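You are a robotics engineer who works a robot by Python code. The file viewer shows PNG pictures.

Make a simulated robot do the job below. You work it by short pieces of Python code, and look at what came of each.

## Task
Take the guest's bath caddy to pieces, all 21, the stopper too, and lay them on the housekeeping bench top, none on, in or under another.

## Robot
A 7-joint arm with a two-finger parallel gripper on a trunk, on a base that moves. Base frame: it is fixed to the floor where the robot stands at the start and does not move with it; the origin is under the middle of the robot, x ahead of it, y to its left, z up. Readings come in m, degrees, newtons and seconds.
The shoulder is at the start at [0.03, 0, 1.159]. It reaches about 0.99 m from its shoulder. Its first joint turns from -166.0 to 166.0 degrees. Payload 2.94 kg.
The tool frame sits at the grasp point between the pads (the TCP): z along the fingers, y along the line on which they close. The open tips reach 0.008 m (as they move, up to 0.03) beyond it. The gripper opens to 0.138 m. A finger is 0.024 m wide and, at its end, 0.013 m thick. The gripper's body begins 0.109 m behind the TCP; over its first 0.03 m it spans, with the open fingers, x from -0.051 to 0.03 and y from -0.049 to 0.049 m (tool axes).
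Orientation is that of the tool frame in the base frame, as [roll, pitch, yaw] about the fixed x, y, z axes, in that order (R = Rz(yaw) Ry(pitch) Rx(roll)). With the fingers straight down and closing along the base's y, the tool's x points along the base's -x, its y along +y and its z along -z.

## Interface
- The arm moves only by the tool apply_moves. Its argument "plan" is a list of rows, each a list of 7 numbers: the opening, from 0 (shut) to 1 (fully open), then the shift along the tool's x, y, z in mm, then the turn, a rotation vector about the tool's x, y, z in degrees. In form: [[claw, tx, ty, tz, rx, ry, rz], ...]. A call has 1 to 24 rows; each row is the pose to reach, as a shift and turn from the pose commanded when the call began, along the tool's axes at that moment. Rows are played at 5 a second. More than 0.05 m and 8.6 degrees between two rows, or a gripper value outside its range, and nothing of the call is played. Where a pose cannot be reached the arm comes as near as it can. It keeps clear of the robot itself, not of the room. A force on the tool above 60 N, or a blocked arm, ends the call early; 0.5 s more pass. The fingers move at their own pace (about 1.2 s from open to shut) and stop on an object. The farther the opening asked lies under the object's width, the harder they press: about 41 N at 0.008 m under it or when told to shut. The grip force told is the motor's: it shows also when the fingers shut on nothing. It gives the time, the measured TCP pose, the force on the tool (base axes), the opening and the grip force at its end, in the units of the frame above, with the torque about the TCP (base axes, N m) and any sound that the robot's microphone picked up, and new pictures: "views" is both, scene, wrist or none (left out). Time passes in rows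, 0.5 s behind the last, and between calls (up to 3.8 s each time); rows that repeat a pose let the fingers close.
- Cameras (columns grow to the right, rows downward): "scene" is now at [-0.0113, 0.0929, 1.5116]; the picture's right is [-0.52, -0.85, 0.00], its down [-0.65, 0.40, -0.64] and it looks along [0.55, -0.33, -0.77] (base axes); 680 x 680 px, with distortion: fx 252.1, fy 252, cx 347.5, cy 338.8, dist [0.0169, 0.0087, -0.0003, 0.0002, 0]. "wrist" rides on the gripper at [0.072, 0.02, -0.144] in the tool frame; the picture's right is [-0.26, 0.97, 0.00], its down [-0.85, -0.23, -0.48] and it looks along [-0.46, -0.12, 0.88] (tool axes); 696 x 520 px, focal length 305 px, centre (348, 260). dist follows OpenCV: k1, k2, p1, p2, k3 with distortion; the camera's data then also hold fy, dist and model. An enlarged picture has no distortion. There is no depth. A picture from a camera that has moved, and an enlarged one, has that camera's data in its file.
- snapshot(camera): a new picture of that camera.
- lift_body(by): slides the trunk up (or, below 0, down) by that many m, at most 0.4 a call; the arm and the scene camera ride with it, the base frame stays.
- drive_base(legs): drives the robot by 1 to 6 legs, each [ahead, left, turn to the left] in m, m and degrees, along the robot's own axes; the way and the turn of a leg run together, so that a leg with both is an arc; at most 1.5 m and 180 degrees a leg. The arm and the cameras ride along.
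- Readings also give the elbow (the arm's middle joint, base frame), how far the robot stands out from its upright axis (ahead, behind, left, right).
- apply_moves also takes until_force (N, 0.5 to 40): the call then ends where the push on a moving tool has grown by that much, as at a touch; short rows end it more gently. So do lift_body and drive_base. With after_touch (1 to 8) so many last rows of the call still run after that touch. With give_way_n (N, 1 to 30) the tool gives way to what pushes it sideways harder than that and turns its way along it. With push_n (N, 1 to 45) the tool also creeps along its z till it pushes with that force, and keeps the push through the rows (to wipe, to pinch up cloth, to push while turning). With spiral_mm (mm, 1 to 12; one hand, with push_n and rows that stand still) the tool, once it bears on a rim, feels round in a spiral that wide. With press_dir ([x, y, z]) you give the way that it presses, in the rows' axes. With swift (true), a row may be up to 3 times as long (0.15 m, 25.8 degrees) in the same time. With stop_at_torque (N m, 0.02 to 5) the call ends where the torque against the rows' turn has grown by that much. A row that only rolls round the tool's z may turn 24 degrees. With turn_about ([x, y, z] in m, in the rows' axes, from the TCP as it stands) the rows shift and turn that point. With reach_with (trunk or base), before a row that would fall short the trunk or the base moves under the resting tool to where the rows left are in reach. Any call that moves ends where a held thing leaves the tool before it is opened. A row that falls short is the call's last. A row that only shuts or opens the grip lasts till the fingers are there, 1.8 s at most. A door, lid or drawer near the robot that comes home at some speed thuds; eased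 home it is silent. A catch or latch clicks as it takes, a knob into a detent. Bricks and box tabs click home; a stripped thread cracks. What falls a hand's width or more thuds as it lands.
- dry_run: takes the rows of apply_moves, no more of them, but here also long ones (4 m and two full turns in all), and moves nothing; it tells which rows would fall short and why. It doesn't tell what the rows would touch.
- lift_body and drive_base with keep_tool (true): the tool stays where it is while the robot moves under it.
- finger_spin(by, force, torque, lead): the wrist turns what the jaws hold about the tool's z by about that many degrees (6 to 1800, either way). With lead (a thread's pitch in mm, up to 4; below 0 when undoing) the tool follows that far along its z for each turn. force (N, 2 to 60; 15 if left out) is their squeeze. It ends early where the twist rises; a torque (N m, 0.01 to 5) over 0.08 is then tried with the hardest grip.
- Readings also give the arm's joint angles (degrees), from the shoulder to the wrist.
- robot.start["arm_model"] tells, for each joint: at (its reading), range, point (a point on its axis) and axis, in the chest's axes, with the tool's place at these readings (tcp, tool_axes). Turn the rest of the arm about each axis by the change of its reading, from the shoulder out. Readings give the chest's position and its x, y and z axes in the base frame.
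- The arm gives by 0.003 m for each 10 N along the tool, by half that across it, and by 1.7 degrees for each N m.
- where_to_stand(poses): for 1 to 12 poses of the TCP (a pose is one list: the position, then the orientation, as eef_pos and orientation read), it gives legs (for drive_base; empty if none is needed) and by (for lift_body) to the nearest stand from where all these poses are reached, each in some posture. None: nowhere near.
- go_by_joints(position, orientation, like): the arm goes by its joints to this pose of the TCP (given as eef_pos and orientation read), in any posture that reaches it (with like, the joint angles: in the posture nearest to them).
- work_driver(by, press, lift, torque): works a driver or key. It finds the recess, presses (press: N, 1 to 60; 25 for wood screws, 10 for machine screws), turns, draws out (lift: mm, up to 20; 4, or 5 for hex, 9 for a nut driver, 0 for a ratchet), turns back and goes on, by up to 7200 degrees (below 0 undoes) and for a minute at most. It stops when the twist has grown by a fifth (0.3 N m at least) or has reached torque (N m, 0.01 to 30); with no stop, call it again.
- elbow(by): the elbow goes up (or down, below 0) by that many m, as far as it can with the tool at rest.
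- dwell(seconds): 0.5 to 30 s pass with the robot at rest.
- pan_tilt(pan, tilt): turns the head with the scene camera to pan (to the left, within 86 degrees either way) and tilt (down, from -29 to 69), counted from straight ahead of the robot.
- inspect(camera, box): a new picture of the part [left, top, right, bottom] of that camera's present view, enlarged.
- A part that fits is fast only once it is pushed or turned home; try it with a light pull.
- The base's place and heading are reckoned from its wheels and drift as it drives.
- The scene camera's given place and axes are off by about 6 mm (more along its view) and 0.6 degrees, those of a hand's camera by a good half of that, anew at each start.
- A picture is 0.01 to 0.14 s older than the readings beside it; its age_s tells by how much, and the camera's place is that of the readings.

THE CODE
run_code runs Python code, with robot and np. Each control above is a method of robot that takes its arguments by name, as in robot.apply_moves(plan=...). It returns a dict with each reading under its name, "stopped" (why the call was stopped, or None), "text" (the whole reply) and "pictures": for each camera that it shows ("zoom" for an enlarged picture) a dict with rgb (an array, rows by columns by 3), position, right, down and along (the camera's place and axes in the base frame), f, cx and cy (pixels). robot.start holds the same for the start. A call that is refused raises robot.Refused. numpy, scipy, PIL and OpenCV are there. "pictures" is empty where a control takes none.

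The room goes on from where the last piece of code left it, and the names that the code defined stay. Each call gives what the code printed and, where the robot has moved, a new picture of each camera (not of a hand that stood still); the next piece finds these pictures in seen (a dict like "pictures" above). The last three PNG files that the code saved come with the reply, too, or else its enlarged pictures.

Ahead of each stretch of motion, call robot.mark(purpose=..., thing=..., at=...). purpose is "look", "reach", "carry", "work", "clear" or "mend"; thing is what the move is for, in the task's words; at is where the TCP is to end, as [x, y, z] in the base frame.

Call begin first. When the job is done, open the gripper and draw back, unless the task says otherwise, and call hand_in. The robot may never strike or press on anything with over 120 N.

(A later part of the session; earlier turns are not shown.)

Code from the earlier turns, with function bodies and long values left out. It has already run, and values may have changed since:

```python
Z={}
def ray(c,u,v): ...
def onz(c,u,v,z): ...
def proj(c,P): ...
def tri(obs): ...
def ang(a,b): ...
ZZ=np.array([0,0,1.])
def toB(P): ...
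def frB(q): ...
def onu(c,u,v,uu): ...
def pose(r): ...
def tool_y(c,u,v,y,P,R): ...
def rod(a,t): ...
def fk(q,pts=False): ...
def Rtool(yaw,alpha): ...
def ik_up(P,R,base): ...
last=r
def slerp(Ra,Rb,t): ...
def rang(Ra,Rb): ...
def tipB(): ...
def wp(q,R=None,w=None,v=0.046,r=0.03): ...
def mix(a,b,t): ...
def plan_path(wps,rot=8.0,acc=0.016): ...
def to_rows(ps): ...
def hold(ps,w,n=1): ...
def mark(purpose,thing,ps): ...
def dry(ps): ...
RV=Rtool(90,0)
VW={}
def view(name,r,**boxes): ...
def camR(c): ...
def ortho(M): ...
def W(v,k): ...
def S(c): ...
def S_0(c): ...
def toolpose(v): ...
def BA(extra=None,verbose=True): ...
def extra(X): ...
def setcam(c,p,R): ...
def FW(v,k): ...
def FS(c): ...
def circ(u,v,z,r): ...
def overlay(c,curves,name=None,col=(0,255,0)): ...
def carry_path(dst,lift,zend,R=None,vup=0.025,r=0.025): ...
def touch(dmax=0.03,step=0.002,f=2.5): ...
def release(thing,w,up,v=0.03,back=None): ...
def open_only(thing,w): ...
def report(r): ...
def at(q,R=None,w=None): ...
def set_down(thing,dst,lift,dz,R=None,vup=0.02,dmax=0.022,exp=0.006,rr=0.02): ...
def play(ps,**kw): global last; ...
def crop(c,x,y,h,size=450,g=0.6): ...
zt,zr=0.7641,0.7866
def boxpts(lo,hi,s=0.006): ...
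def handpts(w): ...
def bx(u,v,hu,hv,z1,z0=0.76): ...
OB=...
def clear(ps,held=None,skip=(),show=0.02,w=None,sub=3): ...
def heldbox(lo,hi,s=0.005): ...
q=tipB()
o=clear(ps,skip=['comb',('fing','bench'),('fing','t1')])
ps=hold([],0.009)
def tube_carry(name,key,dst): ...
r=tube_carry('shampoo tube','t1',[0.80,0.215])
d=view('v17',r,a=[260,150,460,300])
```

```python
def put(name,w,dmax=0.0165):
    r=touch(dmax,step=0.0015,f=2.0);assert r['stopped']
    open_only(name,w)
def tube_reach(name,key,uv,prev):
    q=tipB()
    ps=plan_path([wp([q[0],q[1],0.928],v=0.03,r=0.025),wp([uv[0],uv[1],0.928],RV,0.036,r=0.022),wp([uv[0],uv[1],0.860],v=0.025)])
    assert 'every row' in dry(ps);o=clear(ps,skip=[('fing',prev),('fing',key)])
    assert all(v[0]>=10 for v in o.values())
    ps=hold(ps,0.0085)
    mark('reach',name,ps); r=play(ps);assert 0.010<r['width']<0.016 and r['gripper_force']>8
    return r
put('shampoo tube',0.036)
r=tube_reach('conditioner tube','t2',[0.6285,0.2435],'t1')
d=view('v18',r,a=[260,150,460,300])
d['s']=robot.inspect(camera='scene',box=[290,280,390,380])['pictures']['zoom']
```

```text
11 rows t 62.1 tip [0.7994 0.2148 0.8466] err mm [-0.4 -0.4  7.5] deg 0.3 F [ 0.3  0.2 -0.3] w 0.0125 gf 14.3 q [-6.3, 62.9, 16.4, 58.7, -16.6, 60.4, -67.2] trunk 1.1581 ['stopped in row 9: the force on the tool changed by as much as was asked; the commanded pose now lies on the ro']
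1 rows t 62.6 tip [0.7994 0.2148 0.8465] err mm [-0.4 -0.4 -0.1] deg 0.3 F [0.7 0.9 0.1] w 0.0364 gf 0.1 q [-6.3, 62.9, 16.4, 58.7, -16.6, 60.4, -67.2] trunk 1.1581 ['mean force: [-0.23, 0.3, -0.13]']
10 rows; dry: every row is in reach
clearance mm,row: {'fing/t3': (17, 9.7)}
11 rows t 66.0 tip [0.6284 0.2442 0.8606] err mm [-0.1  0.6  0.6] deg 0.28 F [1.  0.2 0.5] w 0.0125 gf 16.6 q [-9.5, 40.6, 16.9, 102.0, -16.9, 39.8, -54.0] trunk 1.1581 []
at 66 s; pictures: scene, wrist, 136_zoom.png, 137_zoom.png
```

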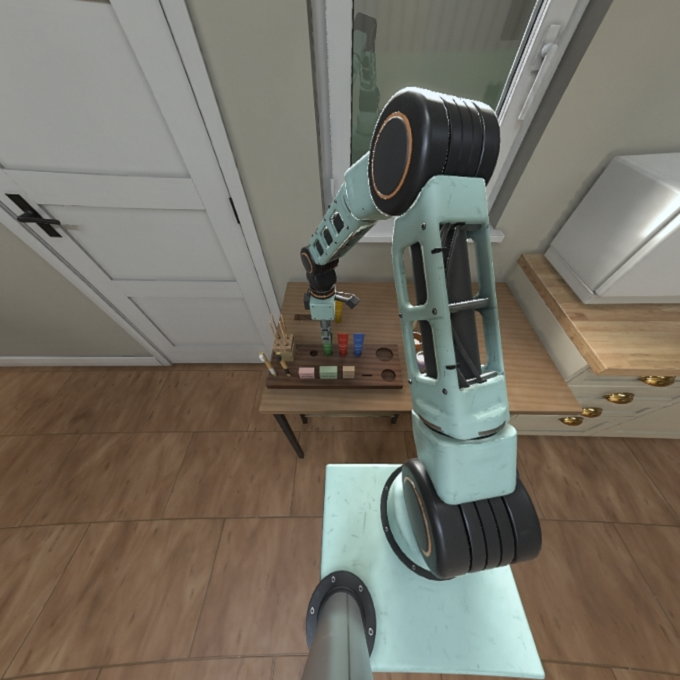

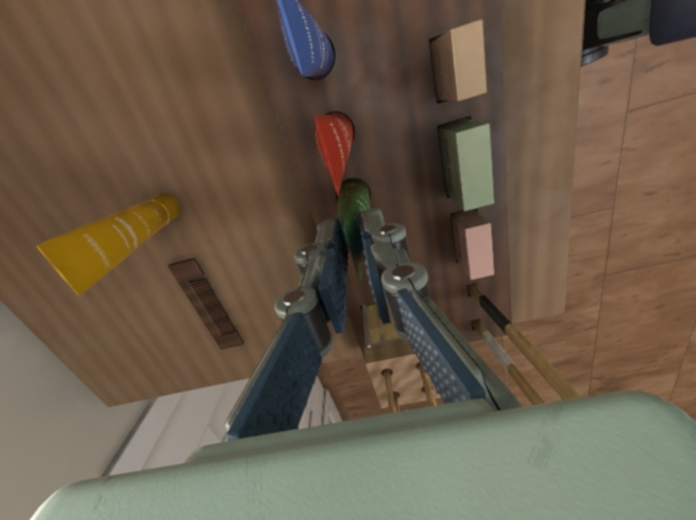

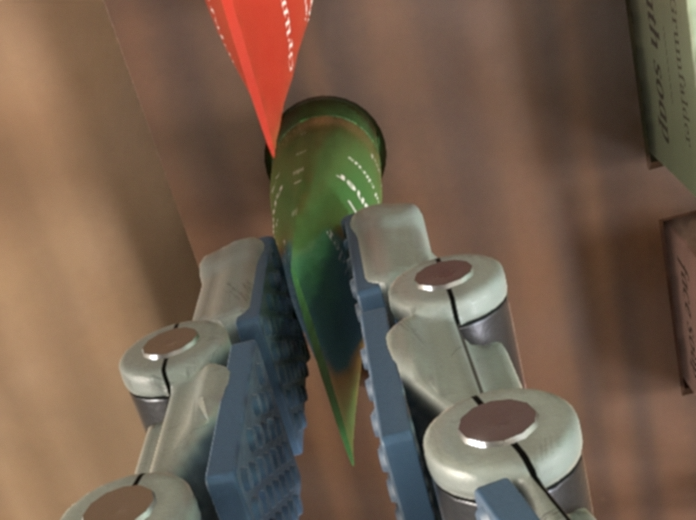

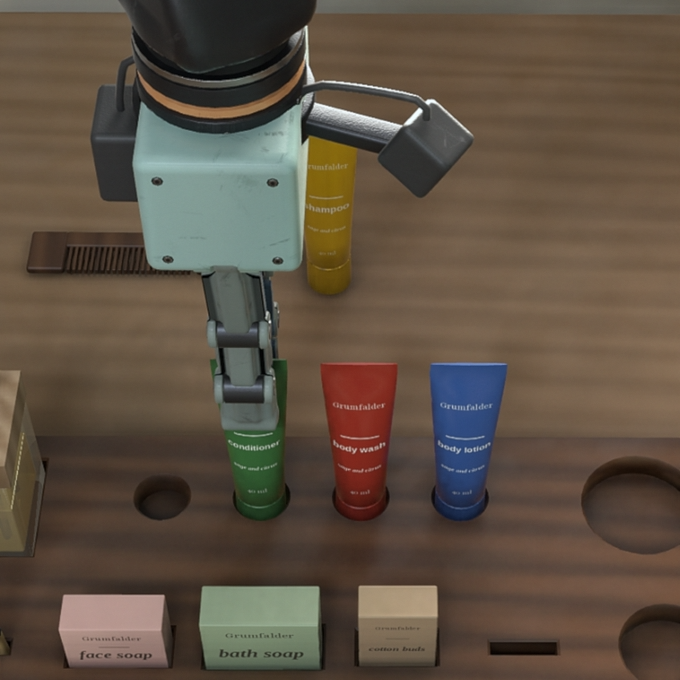

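```python
VW['v18']['c']=robot.inspect(camera='wrist',box=[300,0,690,292])['pictures']['zoom']
def tube_carry(name,key,dst):
    q=tipB();w0=last['width']
    held=heldbox([q[0]-.012,q[1]-.018,.774],[q[0]+.012,q[1]+.018,.893])
    ps=plan_path([wp(q+[0,0,0.042],v=0.02,r=0.018),wp([q[0]+0.06,q[1],q[2]+0.042],r=0.028),wp([dst[0]-0.04,dst[1],q[2]+0.038],r=0.025),wp([dst[0],dst[1],q[2]+0.03],r=0.02),wp([dst[0],dst[1],q[2]-0.007],v=0.025)])
    assert 'every row' in dry(ps);o=clear(ps,held,skip=[key,('held','tray'),('held','bench')],w=w0)
    assert all(v[0]>=10 for v in o.values())
    robot.mark(purpose='carry',thing=name,at=[float(x) for x in ps[-1][0]-ZZ*0.006]); r=play(ps)
    assert not r['stopped'] and abs(r['width']-w0)<0.002
    OB[key]=bx(dst[0],dst[1],.012,.018,.883)
    return r
tube_carry('conditioner tube','t2',[0.80,0.150]);put('conditioner tube',0.036,0.0135)
r=tube_reach('body wash tube','t3',[0.6288,0.1935],'t2')
d=view('v19',r,a=[260,150,460,300])
```

```text
9 rows; dry: every row is in reach
clearance mm,row: {'fing/t3': (16, 0.3), 'held/t3': (14, 2.7)}
9 rows t 68.3 tip [0.7998 0.1493 0.8523] err mm [-0.2 -0.8 -0.9] deg 0.3 F [ 0.1 -0.3 -0.4] w 0.0125 gf 16.3 q [0.0, 60.2, 16.7, 63.4, -16.7, 58.6, -72.2] trunk 1.1582 []
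9 rows t 70.0 tip [0.7998 0.1498 0.8474] err mm [-0.1 -0.1  8. ] deg 0.3 F [ 0.  -0.9 -0.5] w 0.0125 gf 16.6 q [0.0, 60.5, 16.6, 63.6, -16.8, 58.1, -72.1] trunk 1.1581 ['stopped in row 6: the force on the tool changed by as much as was asked; the commanded pose now lies on the ro']
1 rows t 70.7 tip [0.7998 0.1498 0.8474] err mm [-0.1 -0.1  0. ] deg 0.3 F [-0.5  0.2  0.4] w 0.0363 gf 0.0 q [0.0, 60.5, 16.6, 63.6, -16.8, 58.1, -72.1] trunk 1.1581 ['mean force: [0.24, 0.08, -0.02]']
10 rows; dry: every row is in reach
clearance mm,row: {'fing/t4': (17, 9.7)}
11 rows t 74.1 tip [0.6294 0.1928 0.8596] err mm [ 0.7 -0.8 -0.4] deg 0.3 F [-0.  -0.5 -0.2] w 0.0122 gf 16.7 q [-3.5, 39.0, 17.1, 105.7, -17.1, 37.9, -58.9] trunk 1.1581 []
at 74 s; pictures: scene, wrist, 139_zoom.png, 147_zoom.png
```

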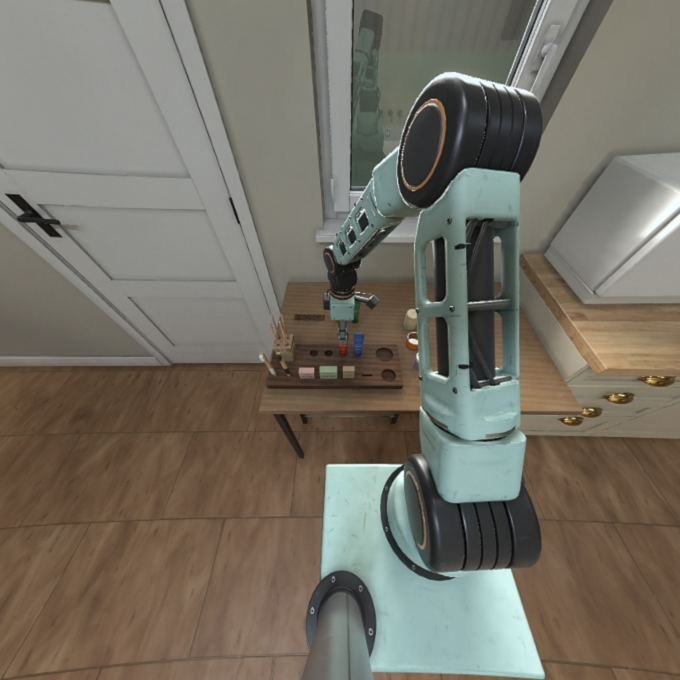

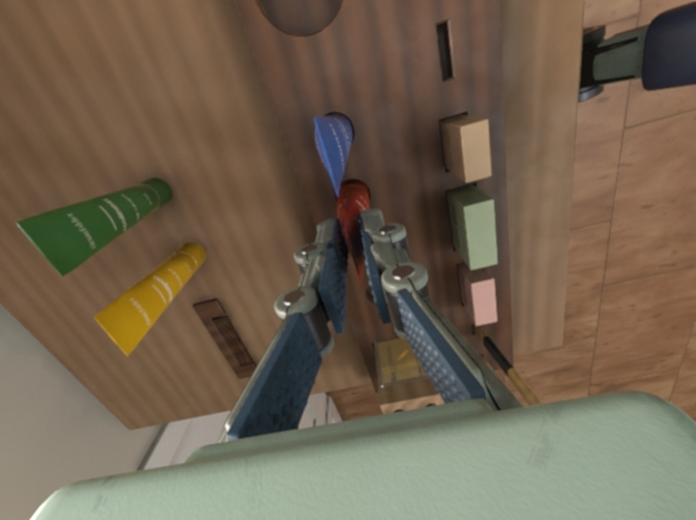

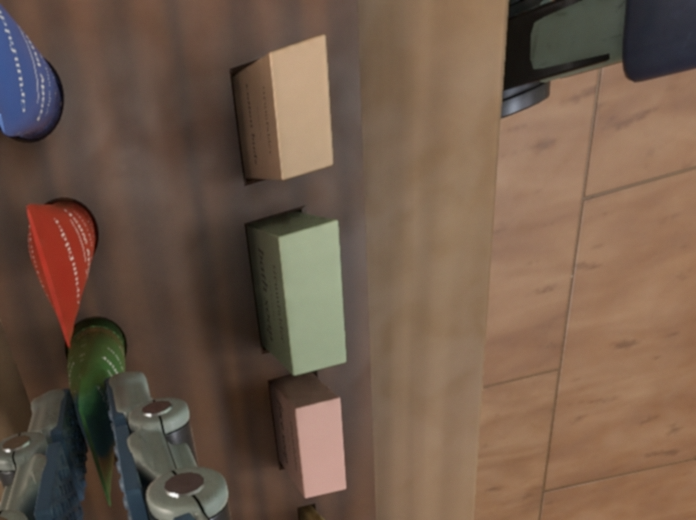

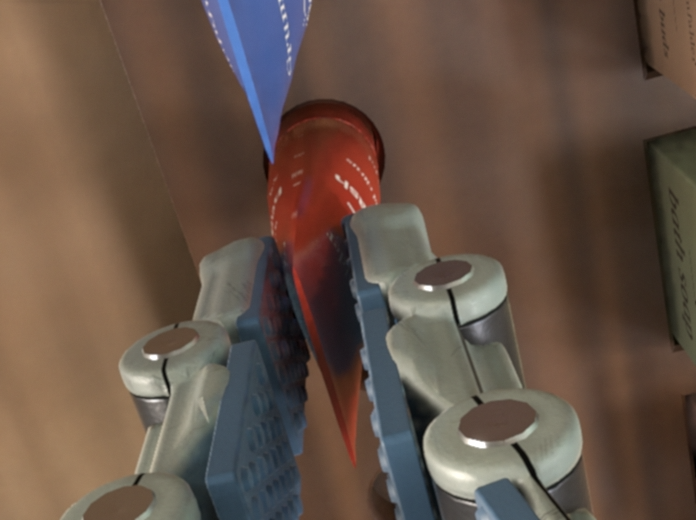

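```python
tube_carry('body wash tube','t3',[0.80,0.085]);put('body wash tube',0.036,0.0135)
r=tube_reach('body lotion tube','t4',[0.629,0.1434],'t3')
d=view('v20',r,a=[260,150,460,300])
s=FS(VW['v18']['s']);w=FW('v18','c');w2=FW('v15','c')
BOX={}
for n,L in dict(s3=[[(s,437,586),(w,269,52)],[(s,358,586),(w,281,180)],[(s,358,619),(w,333,165)],[(s,438,619),(w,325,35)]],
  s2=[[(s,319,586),(w,277,236),(w2,336,89)],[(s,202,586),(w,292,376),(w2,359,303)],[(s,199,624),(w,347,362),(w2,430,284)],[(s,319,624),(w,338,219),(w2,418,64)]],
  s1=[[(s,165,595),(w,294,408),(w2,362,358)],[(s,63,595),(w,304,498),(w2,378,490)],[(s,59,630),(w,346,489),(w2,432,478)],[(s,163,630),(w,340,397),(w2,423,342)]]).items():
    Q=np.array([toB(tri(o)[0]) for o in L]);BOX[n]=Q.mean(0);print(n,Q.mean(0),np.ptp(Q,axis=0),[tri(o)[1] for o in L])
```

```text
9 rows; dry: every row is in reach
clearance mm,row: {'fing/t4': (16, 0.3), 'held/t4': (14, 2.7)}
9 rows t 76.3 tip [0.801  0.0859 0.852 ] err mm [ 1.2  0.9 -0.9] deg 0.33 F [ 0.2  0.4 -1. ] w 0.0122 gf 16.6 q [6.2, 59.3, 16.9, 65.4, -16.9, 57.8, -77.5] trunk 1.1582 []
9 rows t 78.2 tip [0.7994 0.0854 0.8471] err mm [-0.8  0.1  7.9] deg 0.24 F [-0.   0.9  0.5] w 0.0122 gf 17.1 q [6.1, 59.6, 16.8, 65.9, -17.1, 57.0, -77.4] trunk 1.1581 ['stopped in row 7: the force on the tool changed by as much as was asked; the commanded pose now lies on the ro']
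1 rows t 78.9 tip [0.7994 0.0854 0.8471] err mm [-0.8  0.1  0. ] deg 0.24 F [-0.9 -0.2  0. ] w 0.0366 gf 0.1 q [6.1, 59.6, 16.8, 65.9, -17.1, 57.0, -77.4] trunk 1.1581 ['mean force: [-0.29, -0.21, 0.14]']
10 rows; dry: every row is in reach
clearance mm,row: {}
11 rows t 82.3 tip [0.6282 0.1433 0.8597] err mm [-0.6 -0.1 -0.3] deg 0.32 F [ 0.3 -0.4  0.4] w 0.0125 gf 17.1 q [2.8, 37.6, 17.3, 108.6, -17.4, 36.6, -64.2] trunk 1.1581 []
s3 [0.5415 0.1745 0.8291] [0.0172 0.036  0.001 ] [[0.3, 0.3], [0.5, 0.5], [0.2, 0.2], [0.0, 0.0]]
s2 [0.5416 0.2374 0.8253] [0.0211 0.0541 0.0013] [[0.5, 0.6, 0.1], [0.4, 0.4, 0.1], [0.4, 0.9, 0.6], [0.2, 0.7, 0.7]]
s1 [0.5409 0.3054 0.8185] [0.0192 0.0473 0.0009] [[0.4, 0.7, 0.3], [0.6, 0.5, 0.1], [0.2, 0.7, 0.5], [0.2, 0.6, 0.7]]
at 82 s; pictures: scene, wrist, 156_zoom.png
```

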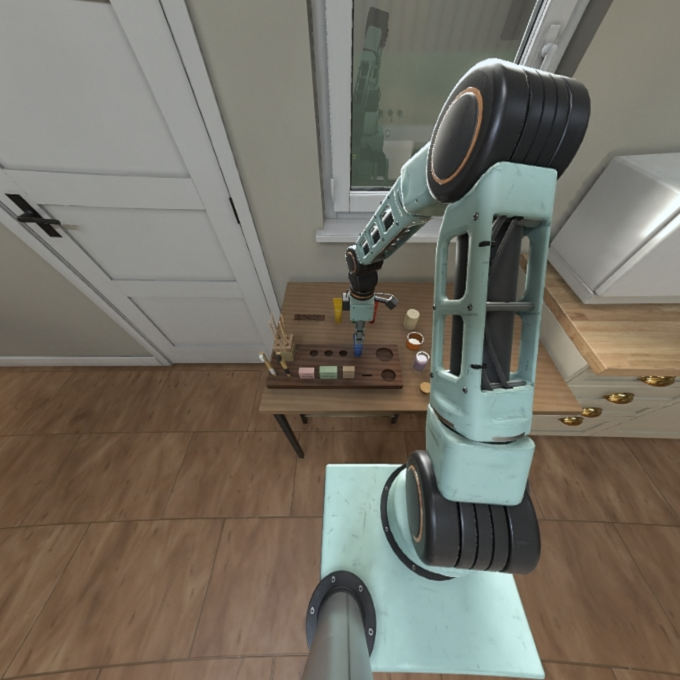

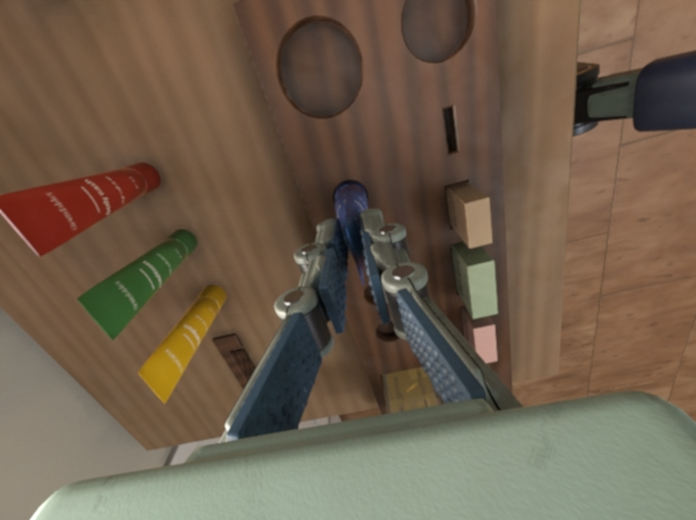

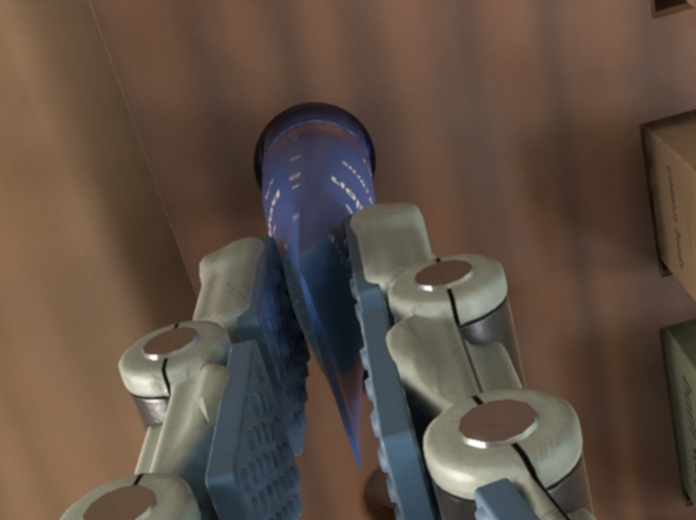

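```python
tube_carry('body lotion tube','t4',[0.80,0.020]);put('body lotion tube',0.036,0.0135)
def box_reach(name,key,th_,prev,zup):
    q=tipB();c=BOX[key]
    ps=plan_path([wp([q[0],q[1],zup],v=0.03,r=0.025),wp([c[0],c[1],c[2]+0.04],RV,th_+0.022,r=0.025),wp([c[0],c[1],0.799],v=0.025)])
    assert 'every row' in dry(ps);o=clear(ps,skip=[('fing',key),('fing','tray')])
    assert all(v[0]>=(4 if k=='fing/'+prev else 10) for k,v in o.items())
    ps=hold(ps,th_-0.004)
    mark('reach',name,ps); r=play(ps);assert abs(r['width']-th_)<0.003 and r['gripper_force']>6
    return r
r=box_reach('cotton buds box','s3',0.018,'t4',0.925)
d=view('v21',r,a=[260,150,460,300])
d['s']=robot.inspect(camera='scene',box=[290,270,420,400])['pictures']['zoom']
```

```text
9 rows; dry: every row is in reach
clearance mm,row: {}
9 rows t 84.6 tip [0.7994 0.0209 0.8524] err mm [-0.5  0.9 -0.5] deg 0.14 F [-0.3 -0.6  0.6] w 0.0125 gf 17.4 q [12.2, 58.8, 17.1, 66.3, -17.2, 57.3, -83.1] trunk 1.1582 []
9 rows t 86.3 tip [0.7989 0.0208 0.8459] err mm [-0.9  0.6  6.6] deg 0.14 F [-0.2 -0.7  1.2] w 0.0125 gf 17.8 q [12.1, 59.4, 17.0, 66.2, -17.4, 56.7, -83.1] trunk 1.1581 ['stopped in row 6: the force on the tool changed by as much as was asked; the commanded pose now lies on the ro']
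1 rows t 87.0 tip [0.7989 0.0209 0.8458] err mm [-0.9  0.7 -0.1] deg 0.14 F [ 0.4 -0.4 -0.7] w 0.0355 gf 0.0 q [12.1, 59.4, 17.0, 66.2, -17.4, 56.7, -83.1] trunk 1.1581 ['mean force: [0.12, 0.13, -0.01]']
13 rows; dry: every row is in reach
clearance mm,row: {'fing/t4': (6, 1.7)}
14 rows t 90.7 tip [0.5407 0.1727 0.7988] err mm [-0.8 -1.8 -0.2] deg 0.22 F [ 0.5 -0.4 -0.2] w 0.0171 gf 11.2 q [-7.4, 38.5, 12.2, 123.4, -22.5, 20.2, -51.2] trunk 1.1581 []
at 91 s; pictures: scene, wrist, 165_zoom.png, 166_zoom.png
```

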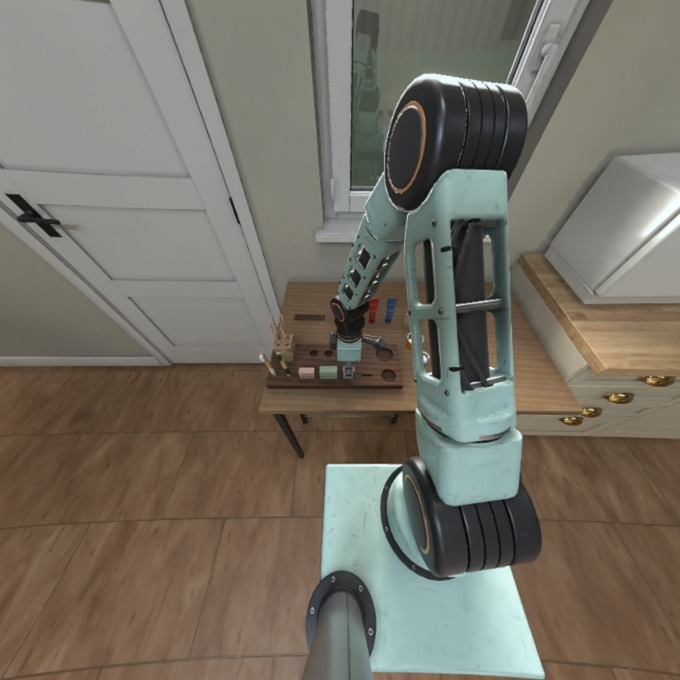

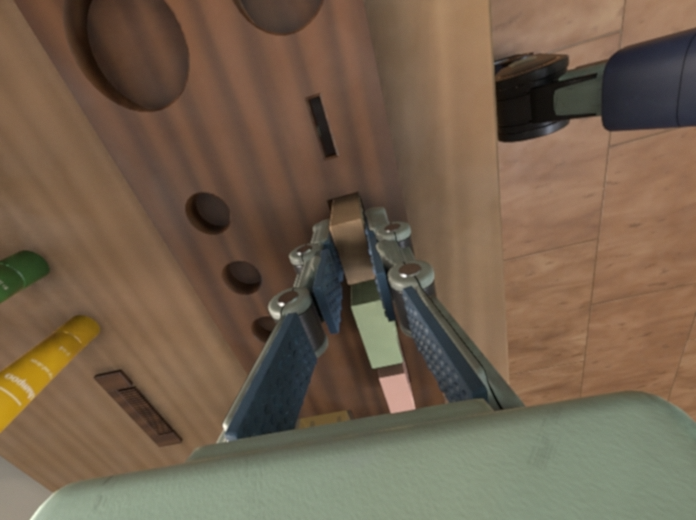

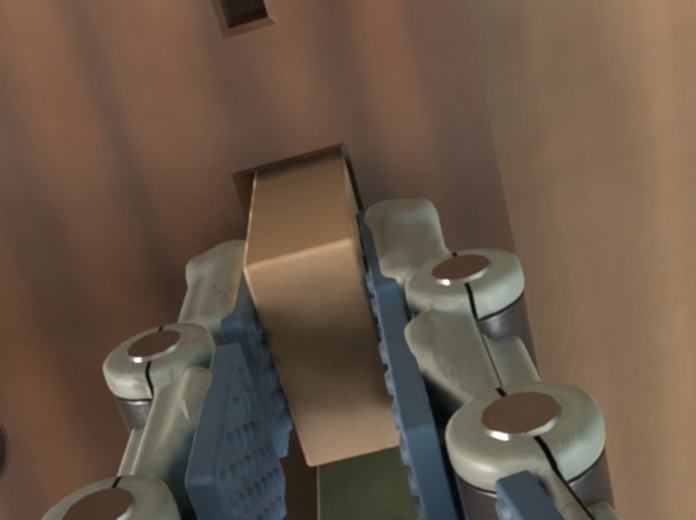

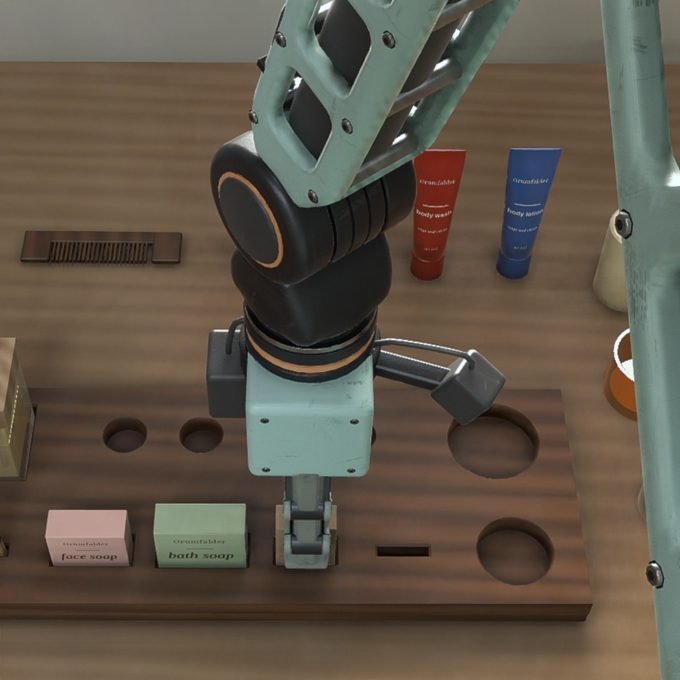

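```python
def box_carry(name,key,dst):
    q=tipB();w0=last['width'];lo,hi=OB[key];hv=(hi[1]-lo[1])/2
    held=heldbox([lo[0],lo[1],.774],hi)
    ps=plan_path([wp(q+[0,0,0.044],v=0.02,r=0.02),wp([dst[0],dst[1],q[2]+0.044],r=0.025),wp([dst[0],dst[1],q[2]-0.006],v=0.025)])
    assert 'every row' in dry(ps);o=clear(ps,held,skip=[key,('held','tray'),('fing','tray'),('held','bench')],w=w0,show=0.03)
    assert all(v[0]>=7 for v in o.values())
    robot.mark(purpose='carry',thing=name,at=[float(x) for x in ps[-1][0]-ZZ*0.006]); r=play(ps)
    assert not r['stopped'] and abs(r['width']-w0)<0.002
    OB[key]=bx(dst[0],dst[1],w0/2,hv,hi[2]-0.011)
    return r
box_carry('cotton buds box','s3',[0.714,0.085]);put('cotton buds box',0.038,0.0135)
r=box_reach('bath soap','s2',0.021,'s3',0.862)
d=view('v22',r,a=[230,150,530,440])
```

```text
9 rows; dry: every row is in reach
clearance mm,row: {'fing/bench': (29, 9.0), 'fing/s2': (21, 0.3), 'held/s2': (17, 0.3)}
9 rows t 93.0 tip [0.7137 0.0846 0.7937] err mm [-0.2 -0.4  0.7] deg 0.28 F [0.5 0.4 0.6] w 0.0171 gf 11.1 q [8.1, 53.6, 16.5, 89.8, -21.0, 39.7, -71.2] trunk 1.1582 []
9 rows t 94.9 tip [0.7129 0.0856 0.7859] err mm [-1.   0.7  6.3] deg 0.22 F [0.2 0.7 0.6] w 0.0168 gf 11.0 q [7.9, 54.4, 16.2, 89.8, -21.3, 38.9, -71.0] trunk 1.1581 ['stopped in row 7: the force on the tool changed by as much as was asked; the commanded pose now lies on the ro']
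1 rows t 95.7 tip [0.7129 0.0856 0.7859] err mm [-1.   0.7  0. ] deg 0.22 F [-0.3  0.3 -0.7] w 0.0383 gf 0.0 q [7.9, 54.4, 16.2, 89.9, -21.3, 38.9, -71.0] trunk 1.1581 ['mean force: [0.15, -0.11, 0.03]']
11 rows; dry: every row is in reach
clearance mm,row: {'fing/s3': (10, 0.3)}
12 rows t 99.3 tip [0.5417 0.2385 0.7991] err mm [-0.   1.   0.1] deg 0.25 F [0.5 0.1 0.9] w 0.0212 gf 16.1 q [-14.5, 40.5, 13.9, 118.6, -23.3, 23.3, -42.7] trunk 1.1581 []
at 99 s; pictures: scene, wrist, 175_zoom.png
```

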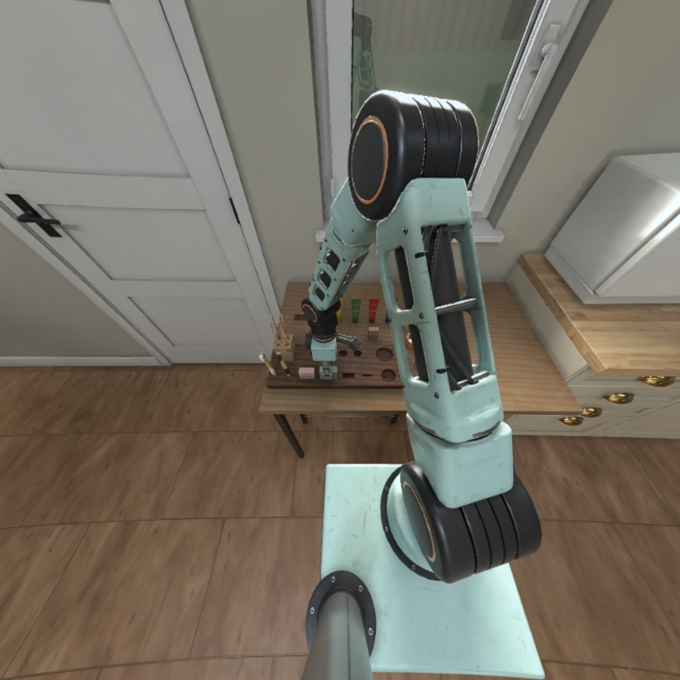

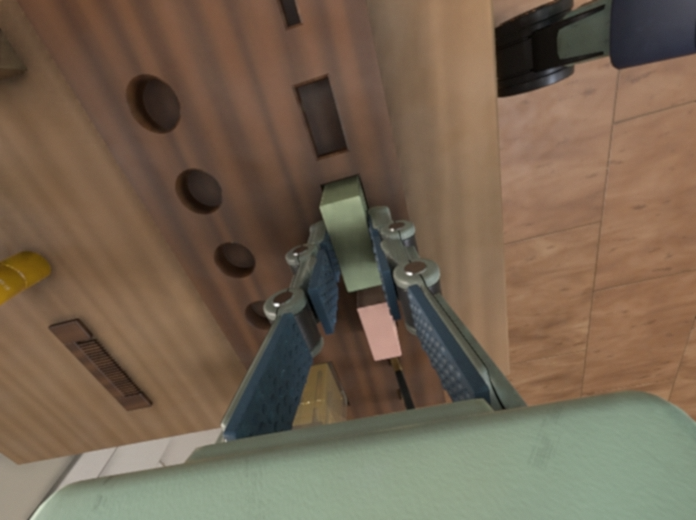

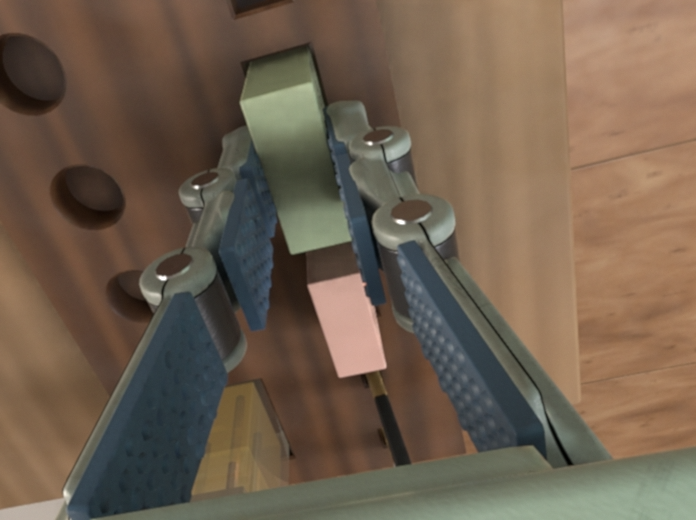

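```python
box_carry('bath soap','s2',[0.714,0.160]);put('bath soap',0.041,0.0135)
r=box_reach('face soap','s1',0.019,'s2',0.858)
d=view('v23',r,a=[230,150,530,440])
d['s']=robot.inspect(camera='scene',box=[245,300,345,400])['pictures']['zoom']
```

```text
9 rows; dry: every row is in reach
clearance mm,row: {'fing/bench': (29, 9.0), 'held/s1': (16, 0.3), 'held/s3': (29, 8.0)}
9 rows t 101.6 tip [0.7137 0.1602 0.7935] err mm [-0.4  0.1  0.5] deg 0.25 F [-0.1 -0.1  0.1] w 0.0212 gf 15.7 q [0.7, 54.8, 17.4, 87.6, -21.9, 40.8, -63.1] trunk 1.1582 []
9 rows t 103.3 tip [0.7136 0.1604 0.7871] err mm [-0.4  0.3  7.5] deg 0.25 F [0.1 0.1 0.5] w 0.0212 gf 15.5 q [0.6, 55.5, 17.2, 87.5, -22.1, 40.2, -63.0] trunk 1.1581 ['stopped in row 6: the force on the tool changed by as much as was asked; the commanded pose now lies on the ro']
1 rows t 103.8 tip [0.7134 0.1603 0.7871] err mm [-0.5  0.2  0. ] deg 0.17 F [0.2 0.1 0.1] w 0.041 gf 0.1 q [0.6, 55.5, 17.2, 87.5, -22.1, 40.2, -63.0] trunk 1.1581 ['mean force: [-0.09, -0.25, 0.09]']
10 rows; dry: every row is in reach
clearance mm,row: {'body/br2': (18, 10.0), 'body/reeds': (14, 8.3), 'fing/s2': (10, 0.3)}
11 rows t 107.3 tip [0.5409 0.3061 0.7987] err mm [-0.1  0.6 -0.3] deg 0.14 F [ 0.3  0.  -0.2] w 0.0194 gf 15.9 q [-21.5, 43.6, 15.3, 111.7, -23.3, 27.6, -35.8] trunk 1.1581 []
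at 107 s; pictures: scene, wrist, 184_zoom.png, 185_zoom.png
```

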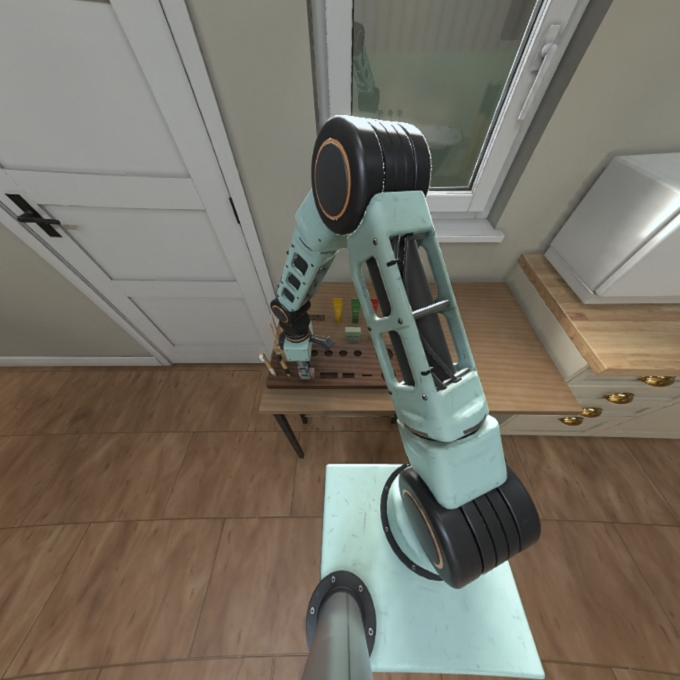

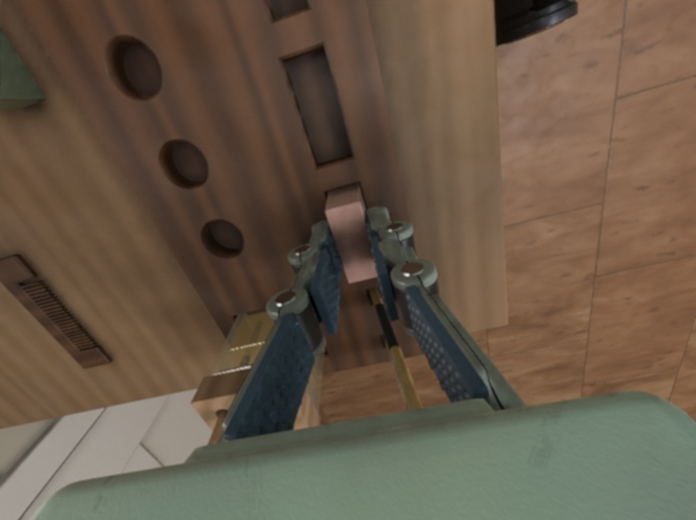

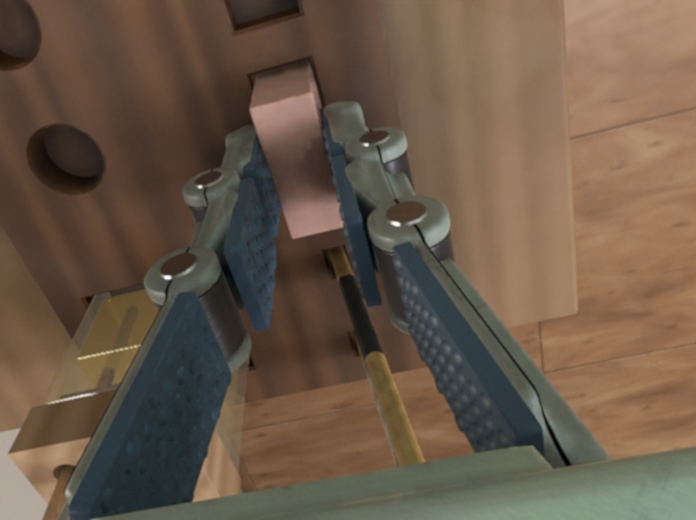

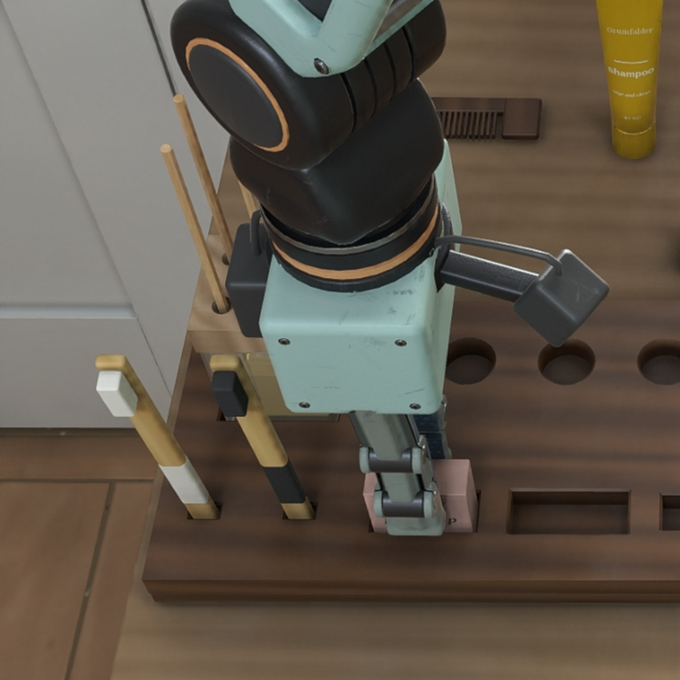

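```python
q=tipB();lo,hi=OB['s1'];held=heldbox([lo[0],lo[1],.774],hi)
ps=plan_path([wp(q+[0,0,0.044],v=0.02,r=0.02),wp([0.585,0.255,q[2]+0.044],r=0.035),wp([0.714,0.238,q[2]+0.044],r=0.025),wp([0.714,0.238,q[2]-0.006],v=0.025)])
assert 'every row' in dry(ps);o=clear(ps,held,skip=['s1',('held','tray'),('fing','tray'),('held','bench')],w=0.019,show=0.03)
robot.mark(purpose='carry',thing='face soap',at=[float(x) for x in ps[-1][0]-ZZ*0.006]); r=play(ps);assert not r['stopped']
OB['s1']=bx(.714,.238,.01,.024,.808)
put('face soap',0.039,0.0135)
d=view('v24',last,a=[440,220,696,412])
d['s']=robot.inspect(camera='scene',box=[245,305,325,385])['pictures']['zoom']
s=FS(VW['v23']['s']);w=FW('v15','e')
for q_ in [(62,42),(90,36),(65,85),(74,163),(102,157),(77,199)]: print('w',toB(onz(w,*q_,zr)))
for q_ in [(281,520),(314,520),(315,502),(186,520),(219,520),(221,502)]: print('s',toB(onz(s,*q_,zr)))
for o in [[(w,612,413),(s,236,381)],[(w,607,452),(s,211,381)],[(w,478,313),(s,247,416)],[(w,572,441),(s,238,361)],[(w,198,137),(s,288,467)]]:
    P,e=tri(o);print(toB(P),e)
```

```text
9 rows; dry: every row is in reach
clearance mm,row: {'body/br2': (22, 0.3), 'body/reeds': (13, 2.0), 'fing/bench': (29, 9.0), 'held/s2': (26, 8.0), 'held/br2': (29, 0.3)}
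9 rows t 109.6 tip [0.7134 0.2393 0.793 ] err mm [-0.7  1.3  0.1] deg 0.14 F [ 0.3 -0.1  0. ] w 0.0194 gf 15.4 q [-7.1, 57.5, 18.0, 82.0, -22.1, 43.8, -56.2] trunk 1.1582 []
9 rows t 111.4 tip [0.7142 0.2369 0.7858] err mm [ 0.3 -1.5  6.4] deg 0.17 F [0.8 0.5 0.6] w 0.0194 gf 15.5 q [-7.1, 58.2, 17.8, 81.9, -22.3, 43.2, -56.1] trunk 1.1581 ['stopped in row 7: the force on the tool changed by as much as was asked; the commanded pose now lies on the ro']
1 rows t 112.0 tip [0.7141 0.2368 0.7858] err mm [ 0.2 -1.5  0. ] deg 0.17 F [ 0.3  0.  -0.4] w 0.0394 gf 0.0 q [-7.1, 58.2, 17.9, 81.9, -22.3, 43.2, -56.1] trunk 1.1581 ['mean force: [0.08, -0.23, 0.05]']
w [0.5445 0.3567 0.7866]
w [0.5361 0.3569 0.7866]
w [0.545  0.3719 0.7866]
w [0.5449 0.4018 0.7866]
w [0.5358 0.4019 0.7866]
w [0.5452 0.4166 0.7866]
s [0.5357 0.3734 0.7866]
s [0.5359 0.3578 0.7866]
s [0.5456 0.3588 0.7866]
s [0.5353 0.4181 0.7866]
s [0.5354 0.4026 0.7866]
s [0.5451 0.4034 0.7866]
[0.5121 0.3587 0.9387] [0.7, 0.7]
[0.5115 0.3681 0.9389] [1.1, 1.1]
[0.5129 0.3604 0.9132] [0.3, 0.3]
[0.5199 0.3589 0.9416] [0.4, 0.4]
[0.5303 0.3592 0.8449] [0.7, 0.7]
at 112 s; pictures: scene, wrist, 192_zoom.png, 193_zoom.png
```

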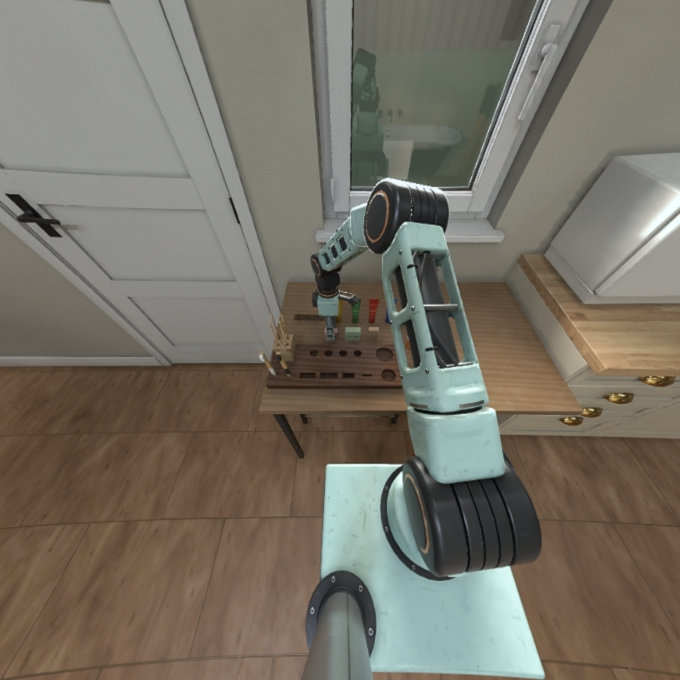

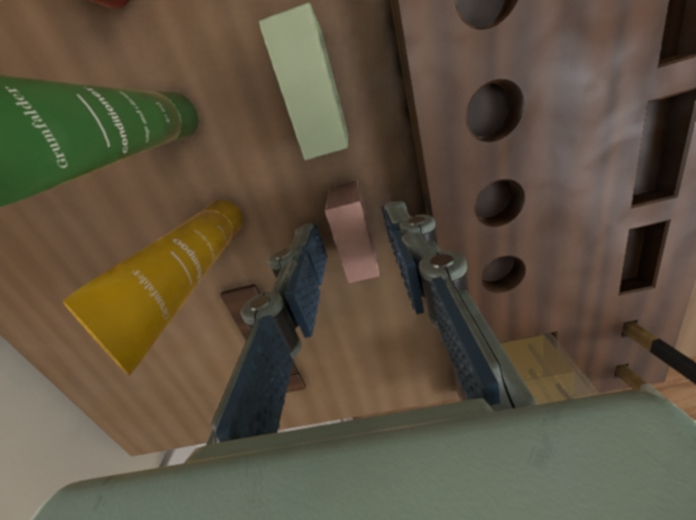

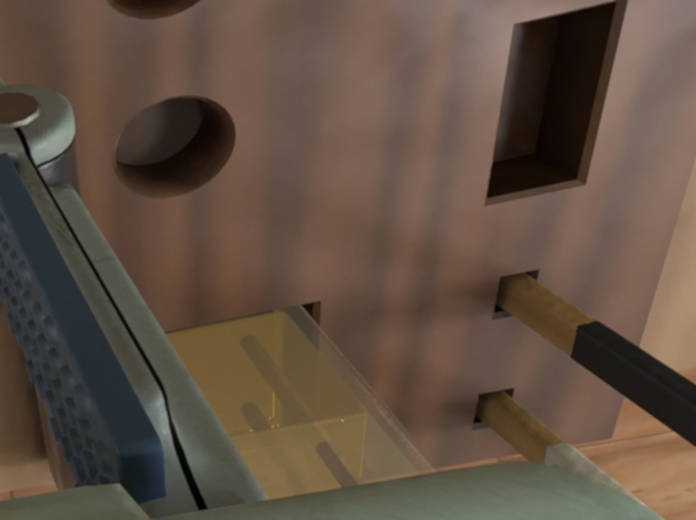

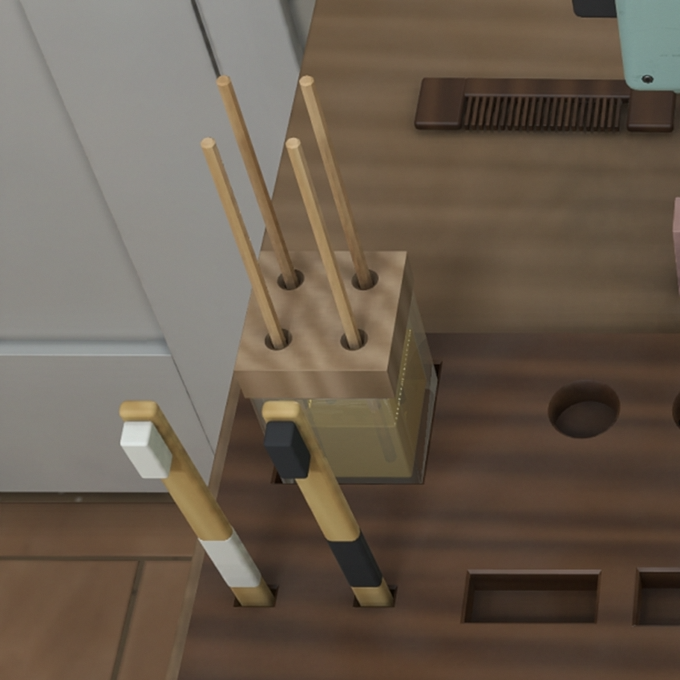

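```python
print(toB(onz(FS(Z['s2l']),198,340,.943)),toB(onz(FS(VW['v24']['s']),281,407,.943)),toB(onz(FS(Z['s2l']),70,340,.943)),toB(onz(FS(VW['v24']['s']),139,407,.943)))
OB['br2']=bx(.528,.3645,.017,.0065,.944);OB['br1']=bx(.528,.4095,.017,.0065,.944)
lean=np.radians(5.8);bax=np.array([-np.sin(lean),0,np.cos(lean)]);bn=np.array([np.cos(lean),0,np.sin(lean)])
RB=Rtool(0,53)
def brushG(v):
    C=np.array([0.5293,v,0.880])+bn*0.0078
    return C+0.012*toB(RB[:,0])
G=brushG(.3645);zb=toB(RB[:,2]);print(G)
q=tipB()
ps=plan_path([wp([q[0],q[1],0.86],v=0.03,r=0.025),wp([0.50,0.25,0.91],slerp(RV,RB,0.6),0.032,r=0.06),wp(G-zb*0.075,RB,0.030,r=0.025),wp(G,v=0.025)])
dry(ps);clear(ps,show=0.03);
```

```text
[0.5195 0.3638 0.943 ] [0.5198 0.364  0.943 ] [0.519 0.409 0.943] [0.5193 0.4087 0.943 ]
[0.5298 0.3645 0.8712]
19 rows; dry: would fall short: row 10, 11, 12, 13, 14, 15, 16, 17 (row 10: joint 4 at its end (1 is at the shoulder); short by 0.01 m and 3.0 degrees; another posture of the arm reaches the last pose; with reach_with the robot looks for a place from which the rows are in reach)
clearance mm,row: {'fing/bench': (27, 0.3), 'fing/tray': (14, 0.3), 'fing/s1': (9, 0.3), 'fing/br1': (4, 18.7), 'fing/br2': (8, 17.7)}
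at 112 s; pictures: scene, wrist
```

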